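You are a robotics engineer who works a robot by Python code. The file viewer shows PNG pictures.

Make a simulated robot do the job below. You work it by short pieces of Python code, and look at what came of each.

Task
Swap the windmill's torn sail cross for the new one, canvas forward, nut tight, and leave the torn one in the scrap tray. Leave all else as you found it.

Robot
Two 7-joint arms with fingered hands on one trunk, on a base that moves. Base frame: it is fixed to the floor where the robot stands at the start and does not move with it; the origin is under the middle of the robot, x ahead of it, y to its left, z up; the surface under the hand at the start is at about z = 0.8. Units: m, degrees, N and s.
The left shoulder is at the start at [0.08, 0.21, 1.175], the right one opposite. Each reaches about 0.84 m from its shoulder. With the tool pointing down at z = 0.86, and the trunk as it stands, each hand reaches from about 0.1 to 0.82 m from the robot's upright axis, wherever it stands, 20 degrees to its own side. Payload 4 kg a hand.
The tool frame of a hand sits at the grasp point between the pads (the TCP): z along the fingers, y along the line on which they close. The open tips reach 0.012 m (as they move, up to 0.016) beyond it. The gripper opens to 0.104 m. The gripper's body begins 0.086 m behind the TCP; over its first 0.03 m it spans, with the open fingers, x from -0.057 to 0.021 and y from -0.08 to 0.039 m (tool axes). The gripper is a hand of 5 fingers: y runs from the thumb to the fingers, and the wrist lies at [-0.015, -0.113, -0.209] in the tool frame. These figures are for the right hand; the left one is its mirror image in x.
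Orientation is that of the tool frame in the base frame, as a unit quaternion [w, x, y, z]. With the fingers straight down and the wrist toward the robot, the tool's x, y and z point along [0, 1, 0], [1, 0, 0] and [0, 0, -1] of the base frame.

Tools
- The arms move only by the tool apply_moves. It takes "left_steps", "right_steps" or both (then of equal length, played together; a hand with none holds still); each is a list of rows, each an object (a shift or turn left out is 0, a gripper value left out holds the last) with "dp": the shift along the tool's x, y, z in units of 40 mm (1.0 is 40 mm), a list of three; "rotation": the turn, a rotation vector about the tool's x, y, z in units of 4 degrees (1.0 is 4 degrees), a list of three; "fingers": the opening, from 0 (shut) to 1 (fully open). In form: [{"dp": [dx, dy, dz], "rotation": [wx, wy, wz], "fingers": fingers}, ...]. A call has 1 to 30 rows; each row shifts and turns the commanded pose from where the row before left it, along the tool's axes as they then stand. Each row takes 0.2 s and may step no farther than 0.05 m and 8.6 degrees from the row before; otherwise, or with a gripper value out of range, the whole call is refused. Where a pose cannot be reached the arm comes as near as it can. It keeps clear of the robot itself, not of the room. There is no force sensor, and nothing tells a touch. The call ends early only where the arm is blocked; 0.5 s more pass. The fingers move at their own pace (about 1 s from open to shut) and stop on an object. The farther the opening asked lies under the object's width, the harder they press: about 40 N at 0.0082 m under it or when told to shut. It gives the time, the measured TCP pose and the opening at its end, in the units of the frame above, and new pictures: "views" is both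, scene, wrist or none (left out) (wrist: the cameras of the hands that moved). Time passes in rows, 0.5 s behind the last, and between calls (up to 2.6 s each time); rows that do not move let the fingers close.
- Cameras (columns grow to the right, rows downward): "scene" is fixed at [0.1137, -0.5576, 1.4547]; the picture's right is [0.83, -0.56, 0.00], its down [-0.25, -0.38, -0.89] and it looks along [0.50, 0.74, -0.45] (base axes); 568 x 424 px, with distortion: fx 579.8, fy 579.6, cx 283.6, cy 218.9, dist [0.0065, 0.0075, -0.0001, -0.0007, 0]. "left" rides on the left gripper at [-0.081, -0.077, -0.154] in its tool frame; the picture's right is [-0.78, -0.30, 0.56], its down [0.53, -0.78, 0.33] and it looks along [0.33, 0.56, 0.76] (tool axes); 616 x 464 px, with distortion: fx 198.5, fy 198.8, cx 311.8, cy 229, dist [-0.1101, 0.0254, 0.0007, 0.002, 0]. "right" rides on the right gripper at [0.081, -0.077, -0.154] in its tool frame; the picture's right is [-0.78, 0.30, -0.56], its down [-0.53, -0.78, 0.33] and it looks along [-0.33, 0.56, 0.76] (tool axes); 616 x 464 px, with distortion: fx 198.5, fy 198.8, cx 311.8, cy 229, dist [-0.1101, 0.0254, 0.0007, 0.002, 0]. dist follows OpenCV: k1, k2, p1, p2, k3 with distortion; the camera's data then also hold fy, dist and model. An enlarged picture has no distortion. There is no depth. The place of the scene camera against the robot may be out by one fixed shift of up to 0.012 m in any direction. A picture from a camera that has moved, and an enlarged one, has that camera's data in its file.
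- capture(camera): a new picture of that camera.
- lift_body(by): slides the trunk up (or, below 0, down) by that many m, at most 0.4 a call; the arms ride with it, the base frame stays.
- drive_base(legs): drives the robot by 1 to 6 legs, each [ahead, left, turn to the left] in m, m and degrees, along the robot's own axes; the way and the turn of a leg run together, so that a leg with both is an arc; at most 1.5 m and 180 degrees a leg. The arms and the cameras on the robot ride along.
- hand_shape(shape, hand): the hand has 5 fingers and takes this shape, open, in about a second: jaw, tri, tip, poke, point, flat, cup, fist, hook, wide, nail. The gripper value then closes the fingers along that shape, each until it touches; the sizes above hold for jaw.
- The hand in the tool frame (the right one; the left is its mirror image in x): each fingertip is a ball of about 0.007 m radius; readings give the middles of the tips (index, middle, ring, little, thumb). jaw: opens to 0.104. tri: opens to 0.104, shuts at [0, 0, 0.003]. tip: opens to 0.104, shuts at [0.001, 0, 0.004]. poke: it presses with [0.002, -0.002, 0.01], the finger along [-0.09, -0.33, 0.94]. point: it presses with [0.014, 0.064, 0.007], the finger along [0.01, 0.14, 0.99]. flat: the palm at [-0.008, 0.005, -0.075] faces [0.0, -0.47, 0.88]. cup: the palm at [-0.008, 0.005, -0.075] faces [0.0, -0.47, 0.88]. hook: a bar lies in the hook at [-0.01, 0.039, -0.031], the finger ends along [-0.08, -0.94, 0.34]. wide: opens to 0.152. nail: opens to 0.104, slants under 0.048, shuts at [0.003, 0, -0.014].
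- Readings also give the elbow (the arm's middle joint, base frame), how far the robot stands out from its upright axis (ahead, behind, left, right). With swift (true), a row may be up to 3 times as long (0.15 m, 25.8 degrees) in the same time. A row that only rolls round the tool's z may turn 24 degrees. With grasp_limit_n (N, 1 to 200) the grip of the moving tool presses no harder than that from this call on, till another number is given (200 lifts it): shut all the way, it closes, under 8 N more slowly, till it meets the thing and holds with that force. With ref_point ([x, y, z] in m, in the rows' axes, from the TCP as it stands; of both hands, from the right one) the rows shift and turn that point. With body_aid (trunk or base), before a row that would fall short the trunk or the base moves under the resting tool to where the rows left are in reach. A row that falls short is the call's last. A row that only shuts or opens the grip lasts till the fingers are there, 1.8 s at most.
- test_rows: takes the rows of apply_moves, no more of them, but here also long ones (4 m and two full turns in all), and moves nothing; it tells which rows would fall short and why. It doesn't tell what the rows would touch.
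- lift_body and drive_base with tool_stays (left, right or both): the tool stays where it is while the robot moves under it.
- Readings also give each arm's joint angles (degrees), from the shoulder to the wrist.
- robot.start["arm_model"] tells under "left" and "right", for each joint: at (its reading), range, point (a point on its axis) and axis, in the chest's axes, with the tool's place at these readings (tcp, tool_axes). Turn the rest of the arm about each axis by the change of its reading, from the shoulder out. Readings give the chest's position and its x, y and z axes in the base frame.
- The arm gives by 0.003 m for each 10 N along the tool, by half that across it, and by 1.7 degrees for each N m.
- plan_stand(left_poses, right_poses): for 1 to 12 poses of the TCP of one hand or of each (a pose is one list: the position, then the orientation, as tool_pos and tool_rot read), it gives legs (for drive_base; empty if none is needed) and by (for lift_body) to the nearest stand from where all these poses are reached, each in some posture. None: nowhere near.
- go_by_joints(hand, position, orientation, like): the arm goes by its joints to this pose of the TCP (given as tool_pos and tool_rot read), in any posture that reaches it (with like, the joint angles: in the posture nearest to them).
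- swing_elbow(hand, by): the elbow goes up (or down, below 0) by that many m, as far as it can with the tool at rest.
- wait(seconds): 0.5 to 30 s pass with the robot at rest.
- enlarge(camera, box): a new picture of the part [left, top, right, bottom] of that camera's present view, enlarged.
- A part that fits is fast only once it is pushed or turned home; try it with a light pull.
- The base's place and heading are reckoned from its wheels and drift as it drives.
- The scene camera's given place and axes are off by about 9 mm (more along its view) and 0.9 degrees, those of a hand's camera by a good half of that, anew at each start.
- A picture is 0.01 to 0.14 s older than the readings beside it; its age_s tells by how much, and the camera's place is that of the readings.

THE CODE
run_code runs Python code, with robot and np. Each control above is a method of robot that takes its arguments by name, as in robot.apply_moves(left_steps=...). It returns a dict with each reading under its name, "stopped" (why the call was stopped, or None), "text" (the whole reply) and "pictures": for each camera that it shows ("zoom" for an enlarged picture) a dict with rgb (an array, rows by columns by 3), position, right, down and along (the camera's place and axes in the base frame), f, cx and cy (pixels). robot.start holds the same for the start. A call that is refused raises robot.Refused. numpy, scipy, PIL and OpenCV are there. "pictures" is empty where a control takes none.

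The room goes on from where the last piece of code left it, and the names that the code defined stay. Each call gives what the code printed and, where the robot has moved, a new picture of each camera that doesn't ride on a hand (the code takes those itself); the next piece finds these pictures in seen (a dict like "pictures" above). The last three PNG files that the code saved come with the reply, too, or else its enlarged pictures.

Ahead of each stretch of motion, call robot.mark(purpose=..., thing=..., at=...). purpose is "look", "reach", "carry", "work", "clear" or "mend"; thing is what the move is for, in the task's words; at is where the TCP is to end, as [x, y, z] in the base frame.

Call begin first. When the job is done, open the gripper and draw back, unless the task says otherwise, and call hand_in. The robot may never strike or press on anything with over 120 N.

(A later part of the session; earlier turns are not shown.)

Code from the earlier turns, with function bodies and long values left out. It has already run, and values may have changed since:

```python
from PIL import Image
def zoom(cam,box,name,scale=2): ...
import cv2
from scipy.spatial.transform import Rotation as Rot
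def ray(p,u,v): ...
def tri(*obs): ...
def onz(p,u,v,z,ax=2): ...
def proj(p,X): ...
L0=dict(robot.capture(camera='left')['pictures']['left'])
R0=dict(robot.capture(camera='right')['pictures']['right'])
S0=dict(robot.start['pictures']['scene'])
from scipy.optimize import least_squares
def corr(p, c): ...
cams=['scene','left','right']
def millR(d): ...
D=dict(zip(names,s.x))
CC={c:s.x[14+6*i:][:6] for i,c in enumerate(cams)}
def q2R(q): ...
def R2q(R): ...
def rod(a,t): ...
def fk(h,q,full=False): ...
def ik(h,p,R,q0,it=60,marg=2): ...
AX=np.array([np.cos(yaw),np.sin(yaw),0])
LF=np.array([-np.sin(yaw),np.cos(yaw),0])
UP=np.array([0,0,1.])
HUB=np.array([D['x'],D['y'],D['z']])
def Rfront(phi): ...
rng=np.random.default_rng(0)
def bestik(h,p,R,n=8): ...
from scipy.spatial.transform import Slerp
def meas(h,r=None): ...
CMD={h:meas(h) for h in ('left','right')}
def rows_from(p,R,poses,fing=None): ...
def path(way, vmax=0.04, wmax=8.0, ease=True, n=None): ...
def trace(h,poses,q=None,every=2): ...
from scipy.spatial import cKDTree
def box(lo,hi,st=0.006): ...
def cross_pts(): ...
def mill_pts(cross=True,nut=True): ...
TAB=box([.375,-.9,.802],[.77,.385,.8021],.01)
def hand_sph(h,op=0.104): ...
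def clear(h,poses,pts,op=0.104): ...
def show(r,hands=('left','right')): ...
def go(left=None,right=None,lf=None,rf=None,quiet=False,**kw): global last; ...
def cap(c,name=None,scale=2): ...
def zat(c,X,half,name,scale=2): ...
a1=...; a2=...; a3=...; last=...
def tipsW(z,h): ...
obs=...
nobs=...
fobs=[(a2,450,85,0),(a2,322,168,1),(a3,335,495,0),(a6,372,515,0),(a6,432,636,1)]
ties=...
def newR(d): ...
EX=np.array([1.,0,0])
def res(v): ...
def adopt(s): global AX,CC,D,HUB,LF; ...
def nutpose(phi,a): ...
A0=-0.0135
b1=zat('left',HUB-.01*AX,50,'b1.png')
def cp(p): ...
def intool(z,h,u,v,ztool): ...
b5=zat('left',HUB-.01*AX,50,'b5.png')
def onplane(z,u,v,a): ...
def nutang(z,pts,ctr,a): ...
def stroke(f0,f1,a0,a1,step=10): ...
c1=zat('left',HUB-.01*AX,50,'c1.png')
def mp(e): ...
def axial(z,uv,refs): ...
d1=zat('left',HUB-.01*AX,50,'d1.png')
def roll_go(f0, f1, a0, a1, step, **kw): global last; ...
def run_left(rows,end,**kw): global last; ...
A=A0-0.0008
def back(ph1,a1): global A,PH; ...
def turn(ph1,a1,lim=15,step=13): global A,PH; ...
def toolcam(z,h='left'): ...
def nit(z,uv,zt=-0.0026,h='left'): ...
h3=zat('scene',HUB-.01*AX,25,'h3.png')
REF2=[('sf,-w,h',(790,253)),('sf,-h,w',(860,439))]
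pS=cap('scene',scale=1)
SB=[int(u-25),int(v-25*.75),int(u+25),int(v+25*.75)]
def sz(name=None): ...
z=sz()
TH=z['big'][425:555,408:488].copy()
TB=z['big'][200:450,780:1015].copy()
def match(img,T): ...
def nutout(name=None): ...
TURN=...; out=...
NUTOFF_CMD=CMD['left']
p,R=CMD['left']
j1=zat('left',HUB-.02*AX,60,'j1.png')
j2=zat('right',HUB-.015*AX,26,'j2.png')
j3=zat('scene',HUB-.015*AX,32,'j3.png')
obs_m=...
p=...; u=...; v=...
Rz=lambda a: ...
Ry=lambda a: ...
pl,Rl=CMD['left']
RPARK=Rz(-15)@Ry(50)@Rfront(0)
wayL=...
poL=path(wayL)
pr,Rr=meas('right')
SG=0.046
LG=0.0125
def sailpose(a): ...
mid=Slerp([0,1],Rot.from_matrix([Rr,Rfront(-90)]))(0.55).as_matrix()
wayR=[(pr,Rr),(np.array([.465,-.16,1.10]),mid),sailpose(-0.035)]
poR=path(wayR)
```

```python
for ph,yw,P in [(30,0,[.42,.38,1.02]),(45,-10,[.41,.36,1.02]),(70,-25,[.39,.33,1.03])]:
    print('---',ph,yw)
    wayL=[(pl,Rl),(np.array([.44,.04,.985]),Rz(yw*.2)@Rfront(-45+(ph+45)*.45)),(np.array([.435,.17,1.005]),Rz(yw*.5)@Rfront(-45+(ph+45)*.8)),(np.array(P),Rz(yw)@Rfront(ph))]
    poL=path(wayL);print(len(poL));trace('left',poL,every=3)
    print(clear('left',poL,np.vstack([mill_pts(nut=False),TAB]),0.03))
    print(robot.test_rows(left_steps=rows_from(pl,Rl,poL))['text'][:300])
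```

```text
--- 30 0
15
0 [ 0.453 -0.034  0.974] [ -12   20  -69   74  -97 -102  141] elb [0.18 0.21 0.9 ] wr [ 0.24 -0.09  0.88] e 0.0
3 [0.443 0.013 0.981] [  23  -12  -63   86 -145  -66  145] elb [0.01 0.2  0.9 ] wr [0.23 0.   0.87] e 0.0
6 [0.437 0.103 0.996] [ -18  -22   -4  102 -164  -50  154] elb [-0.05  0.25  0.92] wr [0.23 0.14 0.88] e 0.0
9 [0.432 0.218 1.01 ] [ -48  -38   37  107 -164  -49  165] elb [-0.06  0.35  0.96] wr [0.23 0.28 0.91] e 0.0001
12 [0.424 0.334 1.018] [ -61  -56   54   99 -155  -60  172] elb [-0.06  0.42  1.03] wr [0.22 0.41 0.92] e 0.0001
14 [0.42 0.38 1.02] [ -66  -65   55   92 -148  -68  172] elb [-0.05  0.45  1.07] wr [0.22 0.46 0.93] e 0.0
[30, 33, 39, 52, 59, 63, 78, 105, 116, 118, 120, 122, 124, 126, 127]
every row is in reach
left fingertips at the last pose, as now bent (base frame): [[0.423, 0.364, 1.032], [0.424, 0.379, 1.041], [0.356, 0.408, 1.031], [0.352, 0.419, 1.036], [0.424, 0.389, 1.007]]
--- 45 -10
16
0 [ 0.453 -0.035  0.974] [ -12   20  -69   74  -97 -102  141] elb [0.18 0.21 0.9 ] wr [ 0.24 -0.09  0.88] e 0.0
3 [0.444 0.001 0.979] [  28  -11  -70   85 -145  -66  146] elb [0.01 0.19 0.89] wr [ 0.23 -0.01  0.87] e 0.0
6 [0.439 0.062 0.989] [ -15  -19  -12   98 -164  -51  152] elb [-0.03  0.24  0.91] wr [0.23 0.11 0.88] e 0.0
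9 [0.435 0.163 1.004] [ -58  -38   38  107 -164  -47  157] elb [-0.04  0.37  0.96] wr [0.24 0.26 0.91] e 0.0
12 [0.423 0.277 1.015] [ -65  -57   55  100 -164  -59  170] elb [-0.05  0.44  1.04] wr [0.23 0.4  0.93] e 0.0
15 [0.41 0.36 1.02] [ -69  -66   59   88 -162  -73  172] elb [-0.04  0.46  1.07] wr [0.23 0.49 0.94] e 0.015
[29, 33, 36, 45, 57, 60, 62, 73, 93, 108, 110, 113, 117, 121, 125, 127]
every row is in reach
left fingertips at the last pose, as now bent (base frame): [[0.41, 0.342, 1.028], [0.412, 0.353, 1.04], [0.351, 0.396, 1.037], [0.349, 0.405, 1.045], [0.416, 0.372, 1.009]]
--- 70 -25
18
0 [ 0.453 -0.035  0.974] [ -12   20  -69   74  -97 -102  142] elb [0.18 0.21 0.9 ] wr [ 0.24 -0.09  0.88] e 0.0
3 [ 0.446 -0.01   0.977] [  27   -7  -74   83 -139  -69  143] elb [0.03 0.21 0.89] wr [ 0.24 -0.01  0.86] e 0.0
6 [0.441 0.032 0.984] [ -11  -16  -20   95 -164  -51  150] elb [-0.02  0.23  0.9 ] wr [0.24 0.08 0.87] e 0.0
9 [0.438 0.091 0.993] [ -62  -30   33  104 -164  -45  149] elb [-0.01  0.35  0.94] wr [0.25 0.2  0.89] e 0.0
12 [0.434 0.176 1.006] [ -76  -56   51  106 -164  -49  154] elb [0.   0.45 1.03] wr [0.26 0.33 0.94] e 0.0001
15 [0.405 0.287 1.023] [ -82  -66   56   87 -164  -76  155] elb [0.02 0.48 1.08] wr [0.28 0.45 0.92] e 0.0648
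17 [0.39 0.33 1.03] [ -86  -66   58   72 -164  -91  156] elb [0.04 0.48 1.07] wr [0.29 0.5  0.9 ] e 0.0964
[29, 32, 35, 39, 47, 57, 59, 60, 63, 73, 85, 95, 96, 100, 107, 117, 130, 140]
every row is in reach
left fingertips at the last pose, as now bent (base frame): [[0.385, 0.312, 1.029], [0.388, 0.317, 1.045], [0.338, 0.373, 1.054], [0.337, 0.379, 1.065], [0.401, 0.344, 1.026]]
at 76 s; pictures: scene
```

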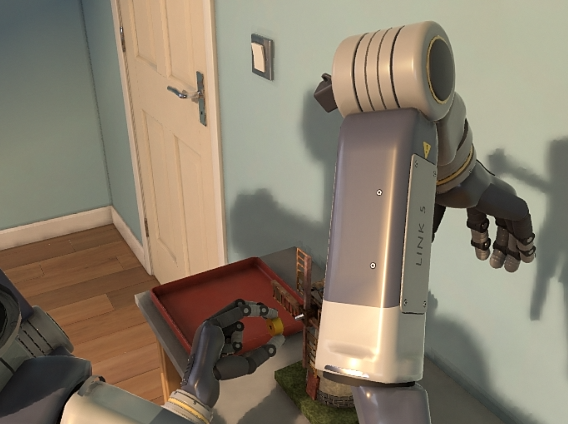

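```python
ch=np.array(last['chest position'])
for ph,yw,pt,P in [(80,10,0,[.43,.40,1.0]),(80,15,25,[.42,.42,1.03]),(60,20,25,[.42,.44,1.03])]:
    print('---',ph,yw,pt)
    wayL=[(pl,Rl),(np.array([.452,-.02,.985]),Ry(pt*.1)@Rfront(10)),(np.array([.452,.05,1.005]),Rz(yw*.15)@Ry(pt*.3)@Rfront(50)),(np.array([.455,.2,1.02]),Rz(yw*.5)@Ry(pt*.6)@Rfront(ph)),(np.array(P),Rz(yw)@Ry(pt)@Rfront(ph))]
    poL=path(wayL,vmax=.045,wmax=8.4);print(len(poL));trace('left',poL,every=3)
    print(clear('left',poL,np.vstack([mill_pts(nut=False),TAB]),0.03))
```

```text
--- 80 10 0
22
0 [ 0.454 -0.037  0.974] [ -13   21  -68   73  -96 -102  141] elb [0.18 0.21 0.9 ] wr [ 0.24 -0.09  0.88] e 0.0
3 [ 0.453 -0.033  0.977] [   8   12  -79   78 -114  -86  128] elb [0.13 0.24 0.89] wr [ 0.24 -0.04  0.87] e 0.0001
6 [ 0.452 -0.023  0.983] [  49   16 -116   88 -119  -72  112] elb [0.13 0.29 0.9 ] wr [0.24 0.01 0.87] e 0.0
9 [0.452 0.003 0.993] [  61   32 -130  100 -111  -61   91] elb [0.15 0.36 0.94] wr [0.25 0.08 0.9 ] e 0.0
12 [0.452 0.059 1.007] [  73   50 -136  114 -103  -48   75] elb [0.14 0.44 1.  ] wr [0.25 0.17 0.95] e 0.0
15 [0.455 0.18  1.02 ] [  86   79 -135  122 -103  -40   80] elb [0.09 0.51 1.14] wr [0.24 0.29 1.01] e 0.0001
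18 [0.446 0.308 1.014] [  93   96 -141  111 -118  -55  105] elb [0.05 0.5  1.23] wr [0.23 0.41 1.01] e 0.0
21 [0.43 0.4  1.  ] [  95   98 -145   98 -124  -67  118] elb [0.04 0.5  1.24] wr [0.21 0.49 1.  ] e 0.0
[28, 29, 30, 30, 30, 30, 31, 33, 39, 43, 46, 48, 53, 61, 80, 112, 116, 117, 117, 118, 124, 130]
--- 80 15 25
22
0 [ 0.454 -0.037  0.974] [ -12   20  -68   74  -96 -102  141] elb [0.18 0.21 0.9 ] wr [ 0.24 -0.09  0.88] e 0.0
3 [ 0.453 -0.033  0.977] [  10   11  -79   80 -114  -84  127] elb [0.13 0.24 0.89] wr [ 0.24 -0.04  0.87] e 0.0001
6 [ 0.452 -0.022  0.984] [  22  -14  -58   90 -161  -49  134] elb [-0.    0.19  0.9 ] wr [0.24 0.02 0.88] e 0.0001
9 [0.452 0.006 0.994] [ -20  -16  -13  105 -164  -28  124] elb [-0.01  0.25  0.9 ] wr [0.24 0.09 0.92] e 0.0001
12 [0.452 0.068 1.008] [ -57  -27   31  122 -164   -5  122] elb [-0.01  0.33  0.93] wr [0.24 0.17 0.99] e 0.0
15 [0.455 0.195 1.02 ] [ -78  -66   63  129 -152    2  135] elb [0.   0.48 1.07] wr [0.24 0.3  1.06] e 0.0
18 [0.442 0.326 1.027] [-61 -60  83 119 -62  35  53] elb [-0.07  0.43  1.04] wr [0.23 0.41 1.09] e 0.0001
21 [0.42 0.42 1.03] [-59 -63  93 107 -53  49  50] elb [-0.08  0.43  1.05] wr [0.21 0.5  1.11] e 0.0
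[28, 29, 30, 31, 31, 31, 32, 35, 38, 43, 48, 51, 57, 64, 89, 125, 163, 182, 194, 207, 217, 217]
--- 60 20 25
22
0 [ 0.454 -0.037  0.974] [ -12   20  -68   74  -96 -102  141] elb [0.18 0.21 0.9 ] wr [ 0.24 -0.09  0.88] e 0.0
3 [ 0.453 -0.033  0.977] [  11   11  -79   80 -115  -83  127] elb [0.13 0.24 0.89] wr [ 0.24 -0.04  0.87] e 0.0002
6 [ 0.452 -0.022  0.984] [  20  -13  -57   90 -159  -49  133] elb [-0.   0.2  0.9] wr [0.24 0.02 0.88] e 0.0002
9 [0.452 0.006 0.995] [ -19  -16  -14  106 -164  -28  124] elb [-0.02  0.25  0.9 ] wr [0.24 0.09 0.92] e 0.0
12 [0.453 0.082 1.009] [ -51  -27   27  122 -164   -5  122] elb [-0.02  0.32  0.93] wr [0.23 0.18 0.99] e 0.0001
15 [0.455 0.214 1.021] [ -65  -53   56  127 -153   -4  138] elb [-0.04  0.42  1.01] wr [0.23 0.29 1.03] e 0.0001
18 [0.441 0.345 1.028] [ -59  -66   64  120 -164  -14  167] elb [-0.08  0.44  1.07] wr [0.21 0.38 1.04] e 0.0227
21 [0.42 0.44 1.03] [ -55  -66   67  112 -164  -19  171] elb [-0.1   0.42  1.07] wr [0.2  0.43 1.03] e 0.0616
[28, 29, 30, 31, 31, 31, 32, 35, 38, 43, 48, 51, 58, 74, 106, 144, 163, 173, 184, 195, 205, 210]
at 76 s; pictures: none, as the robot has not moved
```

```python
qn=np.array(last['left_joint angles'])
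def jpath(h,q0,q1,n=24):
    out=[];pa,Ra=fk(h,q0);pc,Rc=CMD[h];dp=pc-(pa+ch);dR=Rc@Ra.T
    for u in np.linspace(0,1,n+1)[1:]:
        p,R=fk(h,q0+(q1-q0)*u);out.append((p+ch+dp,dR@R))
    return out
OBS=np.vstack([mill_pts(nut=False),TAB,box([.41,.11,.805],[.66,.35,.835],.01)])
Tm=cKDTree(OBS);Sl=hand_sph('left',.03);best=[]
for k in range(2500):
    qt=qn+rng.uniform([30,0,-25,0,-10,0,-90],[95,45,35,50,50,90,10])
    p,R,P,_=fk('left',qt,True);p=p+ch;P=P+ch
    if p[1]<.40 or p[0]>.47 or p[2]<.95 or P[5][1]<.33 or P[5][0]>.36 or P[3][1]<.36 or abs(qt[4])>150: continue
    po=jpath('left',qn,qt,10);c=min((Tm.query(a+Sl[:,:3]@b.T)[0]-Sl[:,3]).min() for a,b in po)
    best.append((np.linalg.norm(qt-qn),c,qt,p,R))
best=[b for b in best if b[1]>.022];best.sort(key=lambda b:b[0]);print(len(best))
for b in best[:6]: print(round(b[0]),round(b[1],3),b[2].round(),b[3].round(3),'z',b[4][:,2].round(2),'y',b[4][:,1].round(2))
```

```text
0
at 76 s; pictures: none, as the robot has not moved
```

```python
def ikb(h,p,R,q0,qrest,k=0.15,it=40):
    # IK with a pull toward a rest posture in the null space
    q,e=ik(h,p,R,q0)
    for _ in range(it):
        pp,RR,P,Ax=fk(h,q,True);J=np.vstack([np.cross(Ax,pp-P).T,0.3*Ax.T]);n=np.linalg.svd(J)[2][-1]
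        d=n*(n@(qrest-q))*k
        if np.abs(d).max()<0.05:break
        q,e=ik(h,p,R,q+d)
    return q,e
QREST=np.array([30,60,-80,100,-60,-60,60.])
for ph,yw,pt,P in [(80,10,0,[.43,.42,1.0]),(45,20,0,[.43,.42,1.0]),(45,10,30,[.43,.42,1.0]),(20,20,45,[.43,.44,1.02]),(0,15,70,[.44,.42,1.08])]:
    q,e=ikb('left',np.array(P)-ch,Rz(yw)@Ry(pt)@Rfront(ph),QREST,QREST);_,_,Pp,_=fk('left',q,True)
    print(ph,yw,pt,q.round(),round(e,4),'elb',(Pp[3]+ch).round(2),'wr',(Pp[5]+ch).round(2))
    wayL=[(pl,Rl),(np.array([.445,.0,.985]),Rz(yw*.2)@Ry(pt*.15)@Rfront(-45+(ph+45)*.35)),(np.array([.445,.15,1.0]),Rz(yw*.6)@Ry(pt*.5)@Rfront(-45+(ph+45)*.8)),(np.array(P),Rz(yw)@Ry(pt)@Rfront(ph))]
    poL=path(wayL,vmax=.045,wmax=8.4);q=qn.copy()
    for i,(p,R) in enumerate(poL):
        q,e=ikb('left',p-ch,R,q,QREST,k=.1,it=3)
        if i%4==0 or i==len(poL)-1: print('    ',i,q.round(),round(e,4))
    rt=poL[1::2]+poL[::-2]+[(pl,Rl)]
    print(robot.test_rows(left_steps=rows_from(pl,Rl,rt)+[{'rotation':[0,0,260/4/4]}]*4)['text'][:200])
```

```text
80 10 0 [  96.   97. -145.   94. -125.  -69.  121.] 0.0 elb [0.04 0.5  1.24] wr [0.21 0.51 1.  ]
     0 [ -10.   24.  -76.   74.  -92. -106.  141.] 0.0
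     4 [  22.   30. -111.   85.  -96.  -99.  116.] 0.0
     8 [  42.   51. -137.  102.  -91.  -92.   92.] 0.0
     12 [  75.   69. -145.  115. -101.  -64.   84.] 0.0002
     16 [  93.   92. -145.  107. -118.  -63.  110.] 0.0002
     19 [  96.   97. -145.   94. -125.  -69.  121.] 0.0002
every row is in reach
left fingertips at the last pose, as now bent (base frame): [[0.461, -0.02, 0.966], [0.46, -0.033, 0.956], [0.389, -0.055, 0.963], [0.384, -0.065, 0.957], [0.458, -0.047, 0.989]]
45 20 0 [  99.   83. -145.   96. -111.  -78.  129.] 0.0002 elb [0.02 0.5  1.16] wr [0.2  0.45 0.93]
     0 [ -10.   24.  -75.   74.  -92. -106.  141.] 0.0
     4 [  24.   29. -112.   86.  -97. -101.  114.] 0.0001
     8 [  52.   55. -143.  105.  -91.  -98.   95.] 0.0
     12 [  96.   67. -145.  108. -111.  -71.  112.] 0.0
     16 [  99.   83. -145.   96. -111.  -78.  129.] 0.0001
left hand would fall short: row 21, 22 (row 21: the arm would meet the robot's body; short by 0.0 m and 37.0 degrees; another posture of the arm reaches the last pose; with body_aid the robot looks fo
45 10 30 [  96.  107. -145.  104. -109.  -59.  160.] 0.0 elb [0.04 0.49 1.29] wr [0.2  0.49 1.04]
     0 [ -10.   23.  -76.   74.  -92. -106.  140.] 0.0
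     4 [  28.   30. -115.   91.  -93.  -97.  113.] 0.0001
     8 [  58.   62. -144.  117.  -81.  -87.   98.] 0.0
     12 [  90.   92. -145.  120.  -92.  -59.  127.] 0.0
     16 [  96.  107. -145.  104. -109.  -59.  160.] 0.0001
left hand would fall short: row 7, 8, 9, 10, 21, 22 (row 7: joint 2, 7 at its end (1 is at the shoulder); short by 0.009 m and 1.0 degrees; another posture of the arm reaches the last pose; with body_
20 20 45 [ 105.  110. -130.  119.  -70.  -37.  154.] 0.0 elb [-0.01  0.47  1.3 ] wr [0.2  0.43 1.09]
     0 [ -10.   23.  -75.   75.  -91. -106.  140.] 0.0
     4 [  38.   30. -121.  101.  -87.  -97.  107.] 0.0001
     8 [  75.   68. -142.  129.  -65.  -83.  104.] 0.0002
     12 [ 105.  100. -129.  126.  -62.  -41.  136.] 0.0
     14 [ 105.  110. -130.  119.  -70.  -37.  154.] 0.0
every row is in reach
left fingertips at the last pose, as now bent (base frame): [[0.461, -0.019, 0.966], [0.46, -0.033, 0.956], [0.389, -0.055, 0.963], [0.384, -0.065, 0.957], [0.458, -0.047, 0.989]
0 15 70 [ 80.  49. -39. 119.  48. -90.  12.] 0.0001 elb [0.11 0.42 0.98] wr [0.26 0.4  1.24]
     0 [  -9.   23.  -75.   76.  -91. -105.  139.] 0.0
     4 [  46.   32. -123.  113.  -75.  -96.  104.] 0.0001
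     8 [  87.   65. -118.  140.  -24.  -71.   91.] 0.0002
     12 [105. 122. -99. 122.  51. -20.  78.] 0.0029
     13 [105. 122. -98. 118.  68. -21.  60.] 0.0066
every row is in reach
left fingertips at the last pose, as now bent (base frame): [[0.461, -0.019, 0.966], [0.46, -0.033, 0.956], [0.389, -0.055, 0.963], [0.384, -0.065, 0.957], [0.458, -0.047, 0.989]
at 76 s; pictures: scene
```

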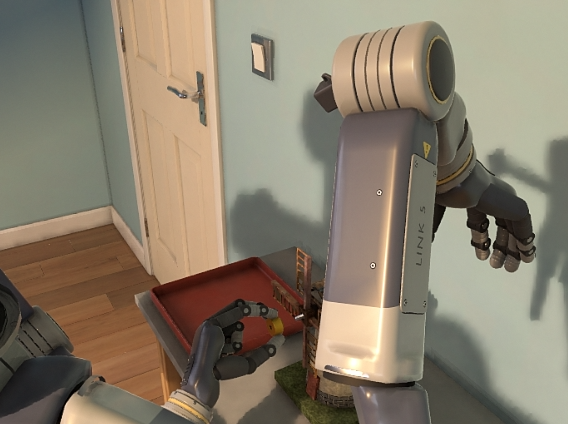

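```python
for ph,yw,P in [(85,45,[.48,.43,1.0]),(70,50,[.47,.44,1.0])]:
    wayL=[(pl,Rl),(np.array([.452,-.028,.982]),Rfront(0)),(np.array([.452,.02,1.0]),Rz(4)@Rfront(45)),(np.array([.48,.2,1.01]),Rz(yw*.55)@Rfront(ph)),(np.array(P),Rz(yw)@Rfront(ph))]
    poL=path(wayL,vmax=.045,wmax=8.4);print(len(poL));trace('left',poL,every=3)
    print(clear('left',poL,OBS,0.03))
    rt=poL[1::2]+poL[::-2]+[(pl,Rl)]
    print(robot.test_rows(left_steps=rows_from(pl,Rl,rt)+[{'rotation':[0,0,260/4/4]}]*4)['text'][:200])
# tray geometry from the pictures so far
a1['cam']='left'
print(tri((cp(L0),920,622),(cp(a1),545,198),(cp(S0),199,362)))
print(tri((cp(L0),808,438),(cp(a1),700,370),(cp(R0),243,330)))
print(tri((cp(L0),662,520),(cp(a1),808,197),(cp(S0),257,257)))
print(tri((cp(L0),720,688),(cp(S0),150,290)))
k1=zat('scene',np.array([.53,.23,.82]),100,'k1.png')
```

```text
23
0 [ 0.454 -0.037  0.974] [ -13   20  -68   73  -96 -102  141] elb [0.18 0.21 0.9 ] wr [ 0.24 -0.09  0.88] e 0.0
3 [ 0.453 -0.033  0.978] [   9   12  -79   78 -115  -85  127] elb [0.13 0.24 0.89] wr [ 0.24 -0.04  0.87] e 0.0001
6 [ 0.452 -0.025  0.984] [  46   18 -115   88 -117  -72  109] elb [0.13 0.29 0.9 ] wr [0.24 0.01 0.87] e 0.0002
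9 [ 0.452 -0.001  0.995] [  59   31 -129  101 -108  -61   85] elb [0.15 0.36 0.94] wr [0.24 0.07 0.91] e 0.0
12 [0.456 0.049 1.003] [  72   41 -135  114  -94  -48   58] elb [0.13 0.41 0.97] wr [0.24 0.13 0.96] e 0.0
15 [0.477 0.159 1.009] [  84   55 -131  124  -71  -40   31] elb [0.09 0.46 1.03] wr [0.24 0.21 1.  ] e 0.0
18 [0.48  0.288 1.008] [  97   67 -129  123  -69  -37   34] elb [0.03 0.48 1.08] wr [0.24 0.28 1.01] e 0.0
21 [0.48  0.412 1.001] [ 106   71 -124  114  -76  -33   50] elb [-0.02  0.48  1.1 ] wr [0.25 0.37 1.01] e 0.0
22 [0.48 0.43 1.  ] [ 106   71 -123  112  -77  -32   53] elb [-0.02  0.48  1.1 ] wr [0.25 0.38 1.01] e 0.0
[28, 29, 30, 30, 30, 30, 30, 33, 39, 42, 46, 48, 49, 44, 53, 76, 102, 102, 101, 98, 95, 93, 94]
left hand would fall short: row 27, 28 (row 27: the arm would meet the robot's body; short by 0.0 m and 37.0 degrees; another posture of the arm reaches the last pose; with body_aid the robot looks fo
23
0 [ 0.454 -0.037  0.974] [ -13   20  -68   73  -96 -102  141] elb [0.18 0.21 0.9 ] wr [ 0.24 -0.09  0.88] e 0.0
3 [ 0.453 -0.034  0.977] [   8   12  -78   78 -114  -86  127] elb [0.14 0.24 0.89] wr [ 0.24 -0.04  0.87] e 0.0001
6 [ 0.452 -0.026  0.983] [  49   14 -115   87 -121  -71  111] elb [0.12 0.28 0.9 ] wr [0.24 0.01 0.87] e 0.0
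9 [ 0.452 -0.005  0.994] [  60   28 -129   99 -112  -60   88] elb [0.14 0.35 0.93] wr [0.24 0.07 0.9 ] e 0.0
12 [0.456 0.047 1.003] [  74   38 -135  112  -99  -49   62] elb [0.12 0.4  0.96] wr [0.24 0.12 0.95] e 0.0
15 [0.479 0.173 1.01 ] [  88   50 -134  120  -85  -44   46] elb [0.07 0.45 1.  ] wr [0.24 0.2  0.98] e 0.0
18 [0.479 0.302 1.008] [ 100   60 -132  119  -83  -45   53] elb [0.02 0.47 1.05] wr [0.24 0.28 0.98] e 0.0
21 [0.472 0.423 1.002] [ 106   66 -127  111  -84  -45   64] elb [-0.01  0.47  1.07] wr [0.24 0.35 0.98] e 0.0
22 [0.47 0.44 1.  ] [ 107   66 -127  110  -84  -45   65] elb [-0.02  0.47  1.08] wr [0.24 0.37 0.98] e 0.0
[28, 29, 30, 30, 30, 30, 30, 32, 37, 40, 44, 47, 48, 45, 62, 85, 84, 82, 80, 77, 74, 72, 71]
left hand would fall short: row 27, 28 (row 27: the arm would meet the robot's body; short by 0.0 m and 37.0 degrees; another posture of the arm reaches the last pose; with body_aid the robot looks fo
(array([0.4097, 0.1233, 0.8164]), array([0.0008, 0.0027, 0.0021]))
(array([0.6481, 0.1113, 0.8162]), array([0.0023, 0.0019, 0.0023]))
(array([0.6571, 0.3423, 0.8245]), array([0.001 , 0.0017, 0.0022]))
(array([0.4246, 0.3552, 0.8238]), array([0.0023, 0.0023]))
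at 76 s; pictures: scene, k1.png
```

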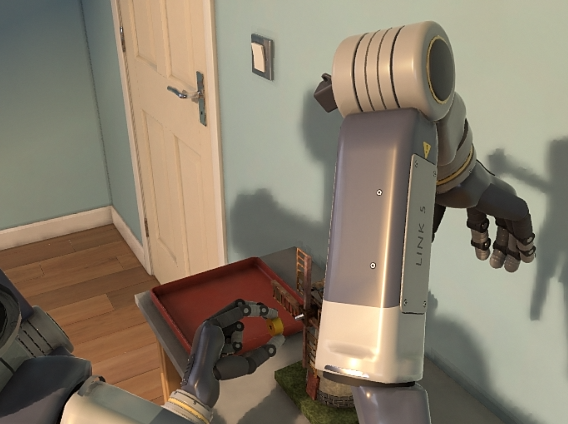

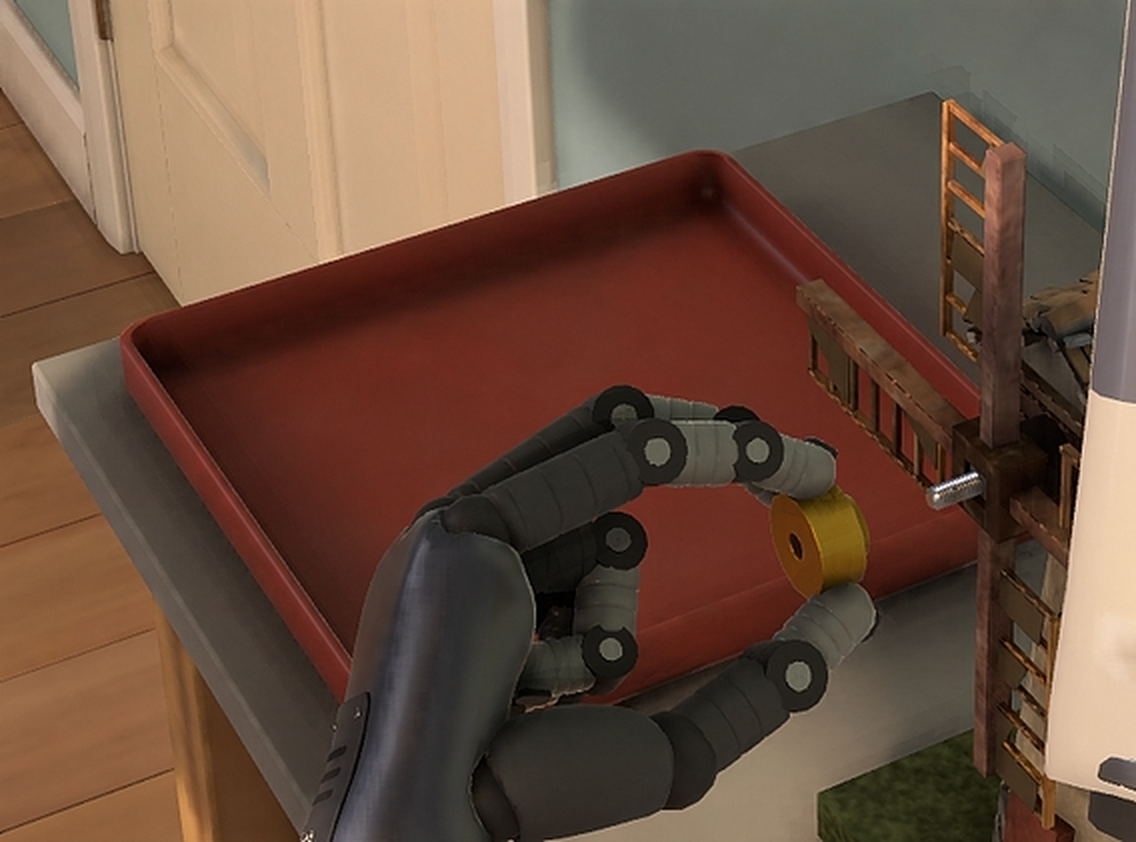

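```python
ph,yw,P=85,25,[.45,.42,1.0]
wayL=[(pl,Rl),(np.array([.452,-.028,.982]),Rfront(0)),(np.array([.452,.02,1.0]),Rz(2)@Rfront(45)),(np.array([.465,.2,1.01]),Rz(yw*.55)@Rfront(ph)),(np.array(P),Rz(yw)@Rfront(ph))]
poL=path(wayL,vmax=.045,wmax=8.4);print(len(poL),clear('left',poL,OBS,0.03))
rt=poL[1::2]+poL[::-2]+[NUTOFF_CMD]
t1=robot.test_rows(left_steps=rows_from(pl,Rl,rt)+[{'rotation':[0,0,260/4/4]}]*4)['text'];print(t1[:300])
HUB=HUB+np.array([-.0012,-.0008,0])
pr,Rr=CMD['right']
wayR=[(pr,Rr),(np.array([.462,-.16,1.10]),mid),sailpose(-0.035)]
poR=[(pr,Rr)]*11+path(wayR,wmax=8.4);poL2=poL+[poL[-1]]*(len(poR)-len(poL));print(len(poR))
Sr=hand_sph('right',.1);gap=[]
for (a,b),(c,d) in zip(poL2,poR):
    X=a+Sl[:,:3]@b.T;Y=c+Sr[:,:3]@d.T;gap.append(int(1000*(np.linalg.norm(X[:,None]-Y[None],axis=2)-Sl[:,3][:,None]-Sr[:,3][None]).min()))
print(gap)
t2=robot.test_rows(left_steps=rows_from(pl,Rl,poL2),right_steps=rows_from(pr,Rr,poR))['text'];print(t2[:200])
if t2.startswith('every row') and min(gap)>60:
    robot.mark(purpose='reach',thing='torn sail cross',at=sailpose(0.005)[0].tolist())
    last=robot.hand_shape(shape='tri',hand='right')
    go(left=poL2,right=poR,rf=[None]*11+[max(0.5,1-0.06*(i+1)) for i in range(len(poR)-11)])
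    m1=zat('right',HUB+.03*UP,110,'m1.png');m2=zat('right',HUB-.005*AX,40,'m2.png');m3=zat('scene',HUB+.03*UP,60,'m3.png')
```

```text
23 [28, 29, 30, 30, 30, 30, 30, 32, 37, 41, 45, 47, 49, 51, 57, 84, 109, 111, 113, 113, 114, 117, 121]
every row is in reach
left fingertips at the last pose, as now bent (base frame): [[0.489, -0.021, 0.966], [0.489, -0.035, 0.956], [0.417, -0.057, 0.963], [0.412, -0.067, 0.957], [0.487, -0.048, 0.989]]
27
[242, 251, 262, 259, 256, 253, 251, 250, 251, 255, 261, 267, 261, 250, 251, 260, 275, 299, 329, 361, 379, 388, 382, 359, 337, 319, 308]
every row is in reach
left fingertips at the last pose, as now bent (base frame): [[0.46, 0.406, 0.995], [0.46, 0.407, 1.012], [0.386, 0.402, 1.027], [0.382, 0.403, 1.039], [0.446, 0.439, 1.001]]
righ
t 82.1 stopped None
left [0.4548 0.3909 1.0012] err mm [  4.8 -29.1   1.2] deg [ 0.  -0.2 -1.1] w 0.0188 q [ -60  -66   62  110 -164  -25  134]
   tips [[-8.2, 16.7, 3.7], [8.9, 16.4, 3.7], [25.0, -4.2, -66.3], [36.9, -5.2, -70.4], [0.6, -16.6, 3.4]]
right [ 0.4595 -0.1188  1.073 ] err mm [ -7.7 -94.7  51.8] deg [ 20.8  19.4 -19.6] w 0.0502 q [  55   73 -102  140   -8  -72   18]
   tips [[8.5, 33.4, 3.9], [-9.5, 33.5, 4.2], [-24.6, -7.0, -55.1], [-35.8, -8.7, -61.6], [0.0, -34.4, 3.4]]
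   base [0.0031, -0.0018, -0.3] chest [0.0021, 0.0011, 1.1872]
at 82 s; pictures: scene, m1.png, m2.png, m3.png
```

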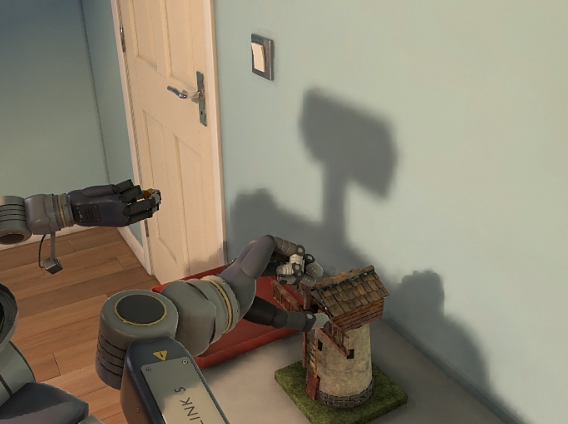

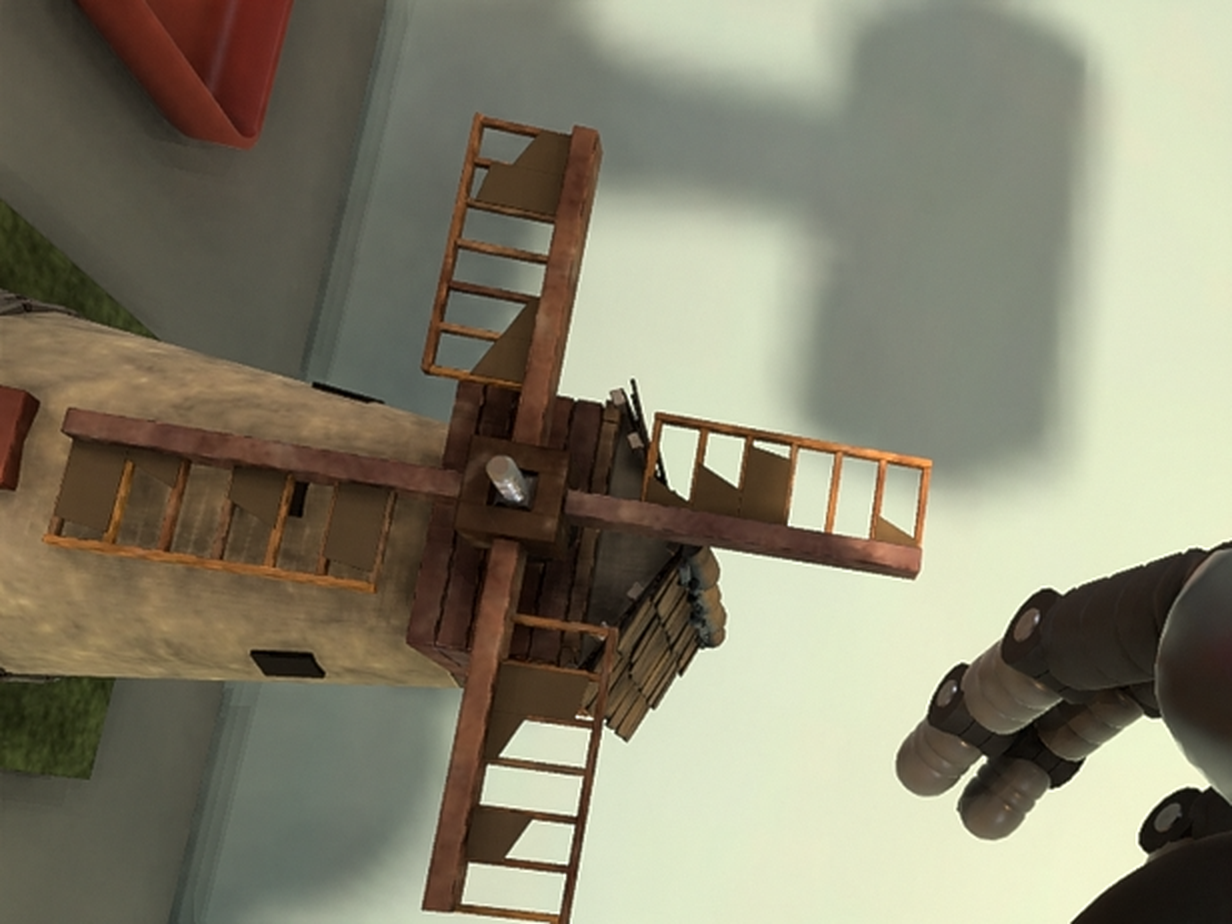

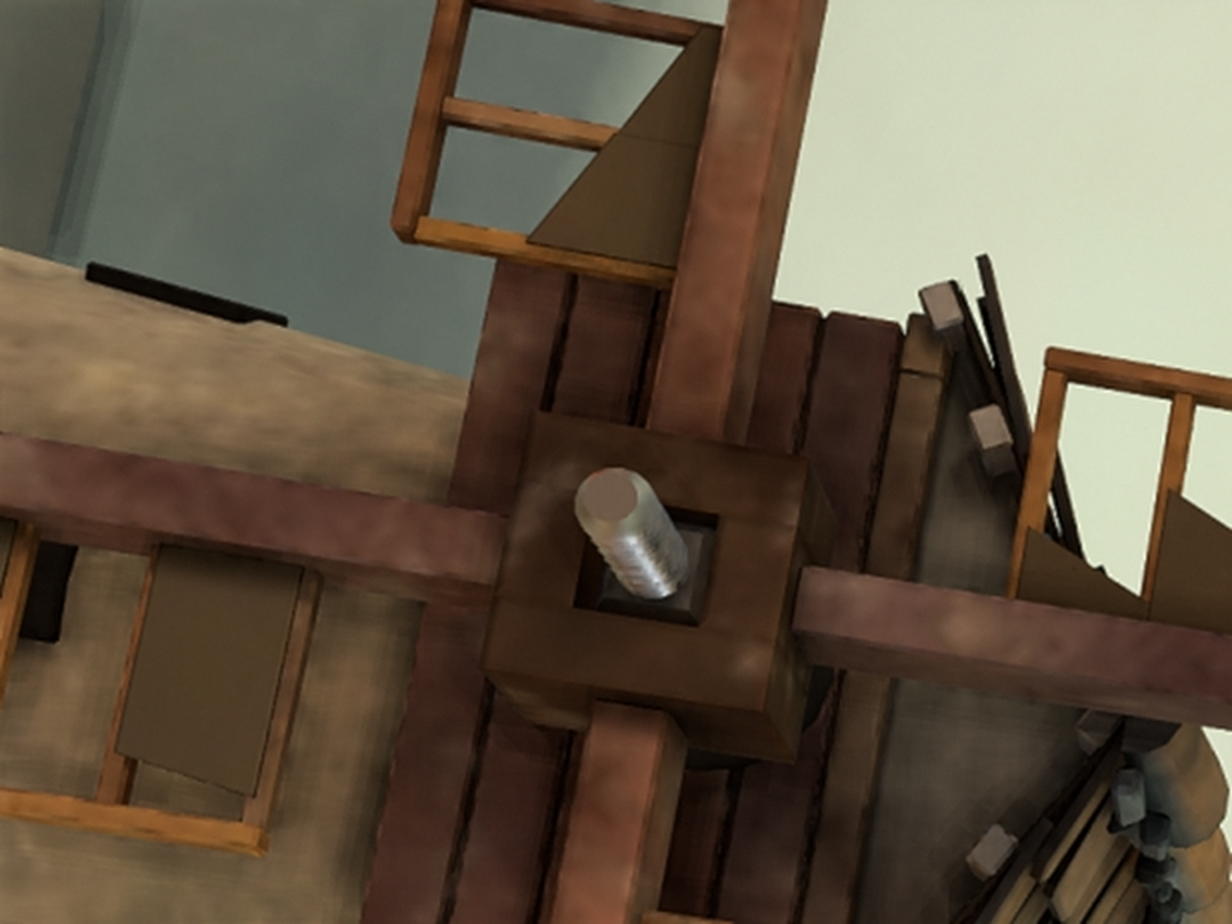

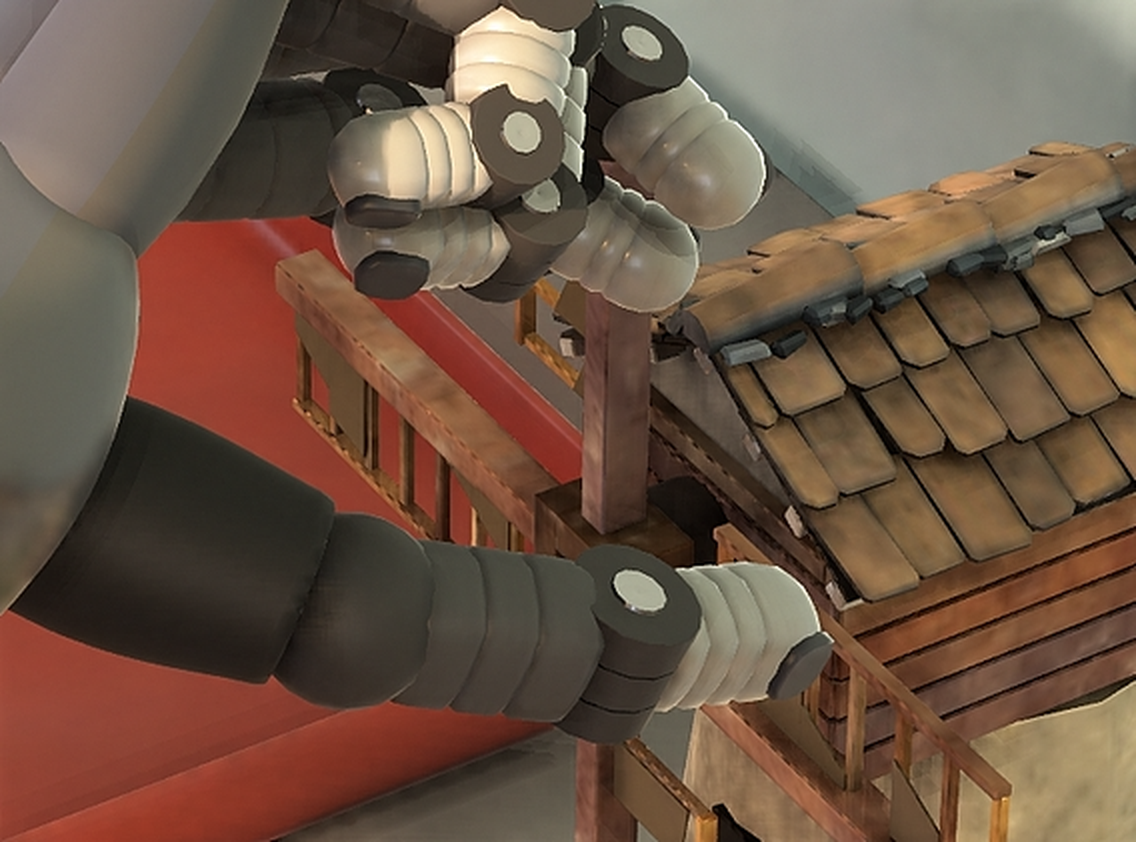

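```python
print(last['text'][:900])
for h in CMD: CMD[h]=meas(h)
# second mill pose (after it crept), seen in j1..j3, m1..m3
obs2=[o for o in obs_m]+[(m2,611,494,'-st,0,0'),(m2,539,411,'0,h,-h'),(m2,809,458,'0,h,h'),(m2,765,709,'0,-h,h'),(m2,484,666,'0,-h,-h'),(m2,795,763,'t,-h,h'),(m2,719,514,'0,ho,ho'),(m2,700,626,'0,-ho,ho'),(m2,573,607,'0,-ho,-ho'),(m2,1047,349,'la,lw,s0'),(m2,394,232,'la,s0,-lw'),(m2,266,853,'la,-lw,-s0'),
(m1,932,461,'la,lw,R'),(m1,922,547,'sf,w,R'),(m1,575,125,'sf,R,-w'),(m1,594,128,'sf,R,w'),(m1,475,114,'la,R,-lw'),(m1,68,408,'sf,w,-R'),(m1,62,429,'sf,-w,-R'),(m1,44,542,'la,-lw,-R'),(m1,422,908,'sf,-R,-w'),(m1,618,628,'la,-s0,lw'),(m1,499,467,'-st,0,0'),
(m3,275,265,'sf,R,w'),(m3,316,249,'sb,R,w'),(m3,537,495,'0,h,h'),(m3,1000,799,'la,-R,lw')]
obs+=[(b1,588,438,'nf,0,0'),(b1,931,456,'t,h,h'),(b5,575,449,'nf,0,0'),(b5,915,559,'t,h,h'),(c1,598,457,'nf-.0003,0,0'),(d1,568,431,'nf-.0006,0,0'),(d1,1036,174,'la,-s0,lw'),(d1,993,866,'la,-lw,-s0'),(c1,1146,658,'la,lw,s0') ][:-1]
obs=[o for o in obs if not(o[0] is a2 and o[3] in('0,h,h','0,-h,h'))]
fobs=[(p,u,v,k,'left') for p,u,v,k in fobs if p is not a3]+[(m1,925,766,0,'right'),(m1,992,805,1,'right'),(m3,652,260,0,'right'),(m3,716,178,1,'right'),(b1,605,95,0,'left'),(b1,448,195,1,'left')]
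names=['x','y','z','yaw','roll','h','t','w','sf','sb','R','nf','lw','la','s0','nx','ny','nz','nyaw','x2','y2','yaw2','st','ho'];NN=len(names)
D.update(x2=D['x']-.001,y2=D['y']-.001,yaw2=D['yaw'],ho=.0048)
extra=[]
def build():
    pics=[]
    for p in [o[0] for o in obs+obs2+nobs+fobs]+[t[0] for tt in ties for t in tt]:
        k=(p['cam'],tuple(np.round(p['position'],4)))
        if p['cam']!='scene' and k not in pics: pics.append(k)
    return pics
def fit():
    pics=build();npc=len(pics)
    comp={o[-1]:compile(o[-1],'e','eval') for o in obs+obs2+nobs}
    def res(v):
        d=dict(zip(names,v));C={c:v[NN+6*i:][:6] for i,c in enumerate(cams)}
        E=v[NN+18:NN+18+6*npc].reshape(-1,6);T=v[NN+18+6*npc:].reshape(-1,3);r=[];cache={}
        def cp(p):
            if id(p) not in cache:
                c=C[p['cam']]
                if p['cam']!='scene': c=c+E[pics.index((p['cam'],tuple(np.round(p['position'],4))))]
                cache[id(p)]=corr(p,c)
            return cache[id(p)]
        def sig(p): return np.hypot(2.5,0.00025*p['f']*p.get('scale',1)/np.linalg.norm(HUB-p['position']))
        Rm=millR(d);O=np.array([d['x'],d['y'],d['z']]);Rn=newR(d);On=np.array([d['nx'],d['ny'],d['nz']])
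        R2=millR(dict(yaw=d['yaw2'],roll=d['roll']));O2=np.array([d['x2'],d['y2'],d['z']])
        for p,u,w_,e in obs: r+=list((proj(cp(p),O+Rm@np.array(eval(comp[e],{},d)))-[u,w_])/sig(p))
        for p,u,w_,e in obs2: r+=list((proj(cp(p),O2+R2@np.array(eval(comp[e],{},d)))-[u,w_])/sig(p))
        for p,u,w_,k,e in nobs: r+=list((proj(cp(p),On+Rn@rod(EX,k*np.pi/2)@np.array(eval(comp[e],{},d)))-[u,w_])/sig(p))
        for p,u,w_,k,h in fobs: r+=list((proj(cp(p),tipsW(p,h)[k])-[u,w_])/(3*sig(p)))
        for X,t in zip(T,ties):
            for p,u,w_ in t: r+=list((proj(cp(p),X)-[u,w_])/3)
        for c in cams:
            s=(.009,.009) if c=='scene' else (.003,.006)
            r+=list(C[c][:3]/s[0])+list(C[c][3:]/s[1])
        r+=list((E/np.array([.0006]*3+[.002]*3)).ravel())
        return np.array(r)
    v0=np.r_[[D[n] for n in names],np.concatenate([CC[c] for c in cams]),np.zeros(6*npc),np.concatenate([tri(*[(cp(p),u,v) for p,u,v in t])[0] for t in ties])]
    s=least_squares(res,v0,loss='soft_l1',x_scale=0.01,max_nfev=25)
    print({n:round(float(a),4) for n,a in zip(names,s.x)});print(s.x[NN:NN+18].reshape(3,6))
    f=s.fun;i=0
    for L in (obs,obs2,nobs,fobs):
        e=np.hypot(*f[i:i+2*len(L)].reshape(-1,2).T);i+=2*len(L);print('rms',round(np.sqrt((e**2).mean()),2),[(o[0]['cam'],o[1],o[2],o[3],round(x,1)) for o,x in zip(L,e) if x>2.5])
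    print('sd',dict(zip(names,np.sqrt(np.diag(np.linalg.inv(s.jac.T@s.jac)))[:NN].round(4).tolist())))
    return s
s=fit()
```

```text
time: 82.1
left_tool_pos: [0.4548, 0.3909, 1.0012]
left_tool_rot: [-0.094, 0.689, 0.155, 0.702]
left_gripper_width: 0.0188
left_shape: tri
left_fingertips: [[-0.0082, 0.0167, 0.0037], [0.0089, 0.0164, 0.0037], [0.025, -0.0042, -0.0663], [0.0369, -0.0052, -0.0704], [0.0006, -0.0166, 0.0034]]
left_joint angles: [-60.3, -66.5, 62.2, 109.6, -164.1, -24.6, 133.7]
left_elbow: [-0.0731, 0.4451, 1.078]
left hand out of reach, approached as far as the arm can: row 22 (row 22: joint 2, 5 at its end (1 is at the shoulder); short by 0.013 m and 0.0 degrees)
right_tool_pos: [0.4595, -0.1188, 1.073]
right_tool_rot: [0.549, 0.263, 0.793, -0.018]
right_gripper_width: 0.0502
right_shape: tri
right_fingertips: [[0.0085, 0.0334, 0.0039], [-0.0095, 0.0335, 0.0042], [-0.0246, -0.007, -0.0551], [-0.0358, -0.0087, -0.0616], [0.0, -0.0344, 0.0034]]
right_joint angles: [54.8, 72.9, -101.5, 139.9, -8.1, -71.5, 17
{'x': 0.5037, 'y': -0.0378, 'z': 0.975, 'yaw': -0.0609, 'roll': -0.0001, 'h': 0.011, 't': 0.0139, 'w': 0.0027, 'sf': 0.0031, 'sb': 0.0107, 'R': 0.0951, 'nf': -0.0162, 'lw': 0.0269, 'la': 0.0073, 's0': 0.027, 'nx': 0.5646, 'ny': -0.3553, 'nz': 0.8387, 'nyaw': 0.7378, 'x2': 0.5026, 'y2': -0.0389, 'yaw2': -0.0549, 'st': 0.0133, 'ho': 0.0049}
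[[ 0.0042 -0.0157 -0.0157 -0.0162 -0.0015 -0.0046]
 [ 0.0013 -0.0033 -0.001  -0.0023 -0.0024  0.0025]
 [-0.0011  0.     -0.0029  0.0033 -0.009  -0.0016]]
rms 1.2 [('left', 200, 472, 'sf,h,w', np.float64(2.8)), ('left', 97, 385, 'sb,h,w', np.float64(2.6)), ('right', 447, 425, 'sf,w,h', np.float64(4.4)), ('right', 742, 615, 'sf,-h,w', np.float64(2.5)), ('left', 813, 107, 'sf,R,w', np.float64(3.0))]
rms 1.11 [('left', 1021, 340, 'la,-s0,lw', np.float64(3.2)), ('scene', 1000, 799, 'la,-R,lw', np.float64(3.5))]
rms 0.9 []
rms 1.19 []
sd {'x': 0.0006, 'y': 0.0003, 'z': 0.0003, 'yaw': 0.003, 'roll': 0.0022, 'h': 0.0001, 't': 0.0002, 'w': 0.0001, 'sf': 0.0001, 'sb': 0.0001, 'R': 0.0003, 'nf': 0.0002, 'lw': 0.0001, 'la': 0.0002, 's0': 0.0002, 'nx': 0.0011, 'ny': 0.0012, 'nz': 0.0012, 'nyaw': 0.0034, 'x2': 0.0006, 'y2': 0.0004, 'yaw2': 0.0039, 'st': 0.0002, 'ho': 0.0001}
at 82 s; pictures: none, as the robot has not moved
```

```python
def adopt2(s):
    global D,CC,AX,LF,HUB
    D=dict(zip(names,s.x));CC={c:s.x[NN+6*i:][:6] for i,c in enumerate(cams)}
    yaw=D['yaw2'];AX=np.array([np.cos(yaw),np.sin(yaw),0]);LF=np.array([-np.sin(yaw),np.cos(yaw),0]);HUB=np.array([D['x2'],D['y2'],D['z']])
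adopt2(s)
def mp(e): return HUB+np.column_stack([AX,LF,UP])@np.array(eval(e,{},D))
_go=go
def go(left=None,right=None,**kw):
    r=_go(left=left,right=right,**kw)
    bad=[l for l in r['text'].split('\n') if 'reach' in l or 'short' in l or 'block' in l]
    if bad or r['stopped']:
        print('!!',bad)
        for h in CMD: CMD[h]=meas(h)
    return r
LG=0.0122
pr,Rr=CMD['right']
po=path([(pr,Rr),(sailpose(-0.036)[0]+np.array([0,-.02,.01]),Slerp([0,1],Rot.from_matrix([Rr,Rfront(-90)]))(0.85).as_matrix()),sailpose(-0.024)],vmax=.03,wmax=7)
po=po+[sailpose(a) for a in (-0.016,-0.007,0.001,0.005)]
print(len(po),clear('right',po,np.vstack([mill_pts(nut=False),TAB]),0.05))
t=robot.test_rows(right_steps=rows_from(pr,Rr,po))['text'];print(t[:100])
if t.startswith('every'):
    go(right=po)
    n1=zat('right',HUB+.03*UP,90,'n1.png');n2=zat('scene',HUB+.035*UP,45,'n2.png');n3=zat('left',HUB+.03*UP,30,'n3.png')
```

```text
11 [45, 36, 27, 23, 27, 24, 21, 15, 10, 8, 7]
every row is in reach
right fingertips at the last pose, as now bent (base frame): [[0.514, 0.006, 1
t 84.6 stopped None
right [ 0.5098 -0.0272  1.023 ] err mm [ 1.6 -0.2  2. ] deg [-0.   0.   0.2] w 0.0502 q [  44   73 -117  120  -40  -50   17]
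   tips [[8.5, 33.4, 3.9], [-9.5, 33.5, 4.2], [-24.6, -7.0, -55.1], [-35.8, -8.7, -61.6], [0.0, -34.4, 3.4]]
   base [0.0031, -0.0018, -0.3] chest [0.0027, -0.0, 1.179]
at 85 s; pictures: scene, n1.png, n2.png, n3.png
```

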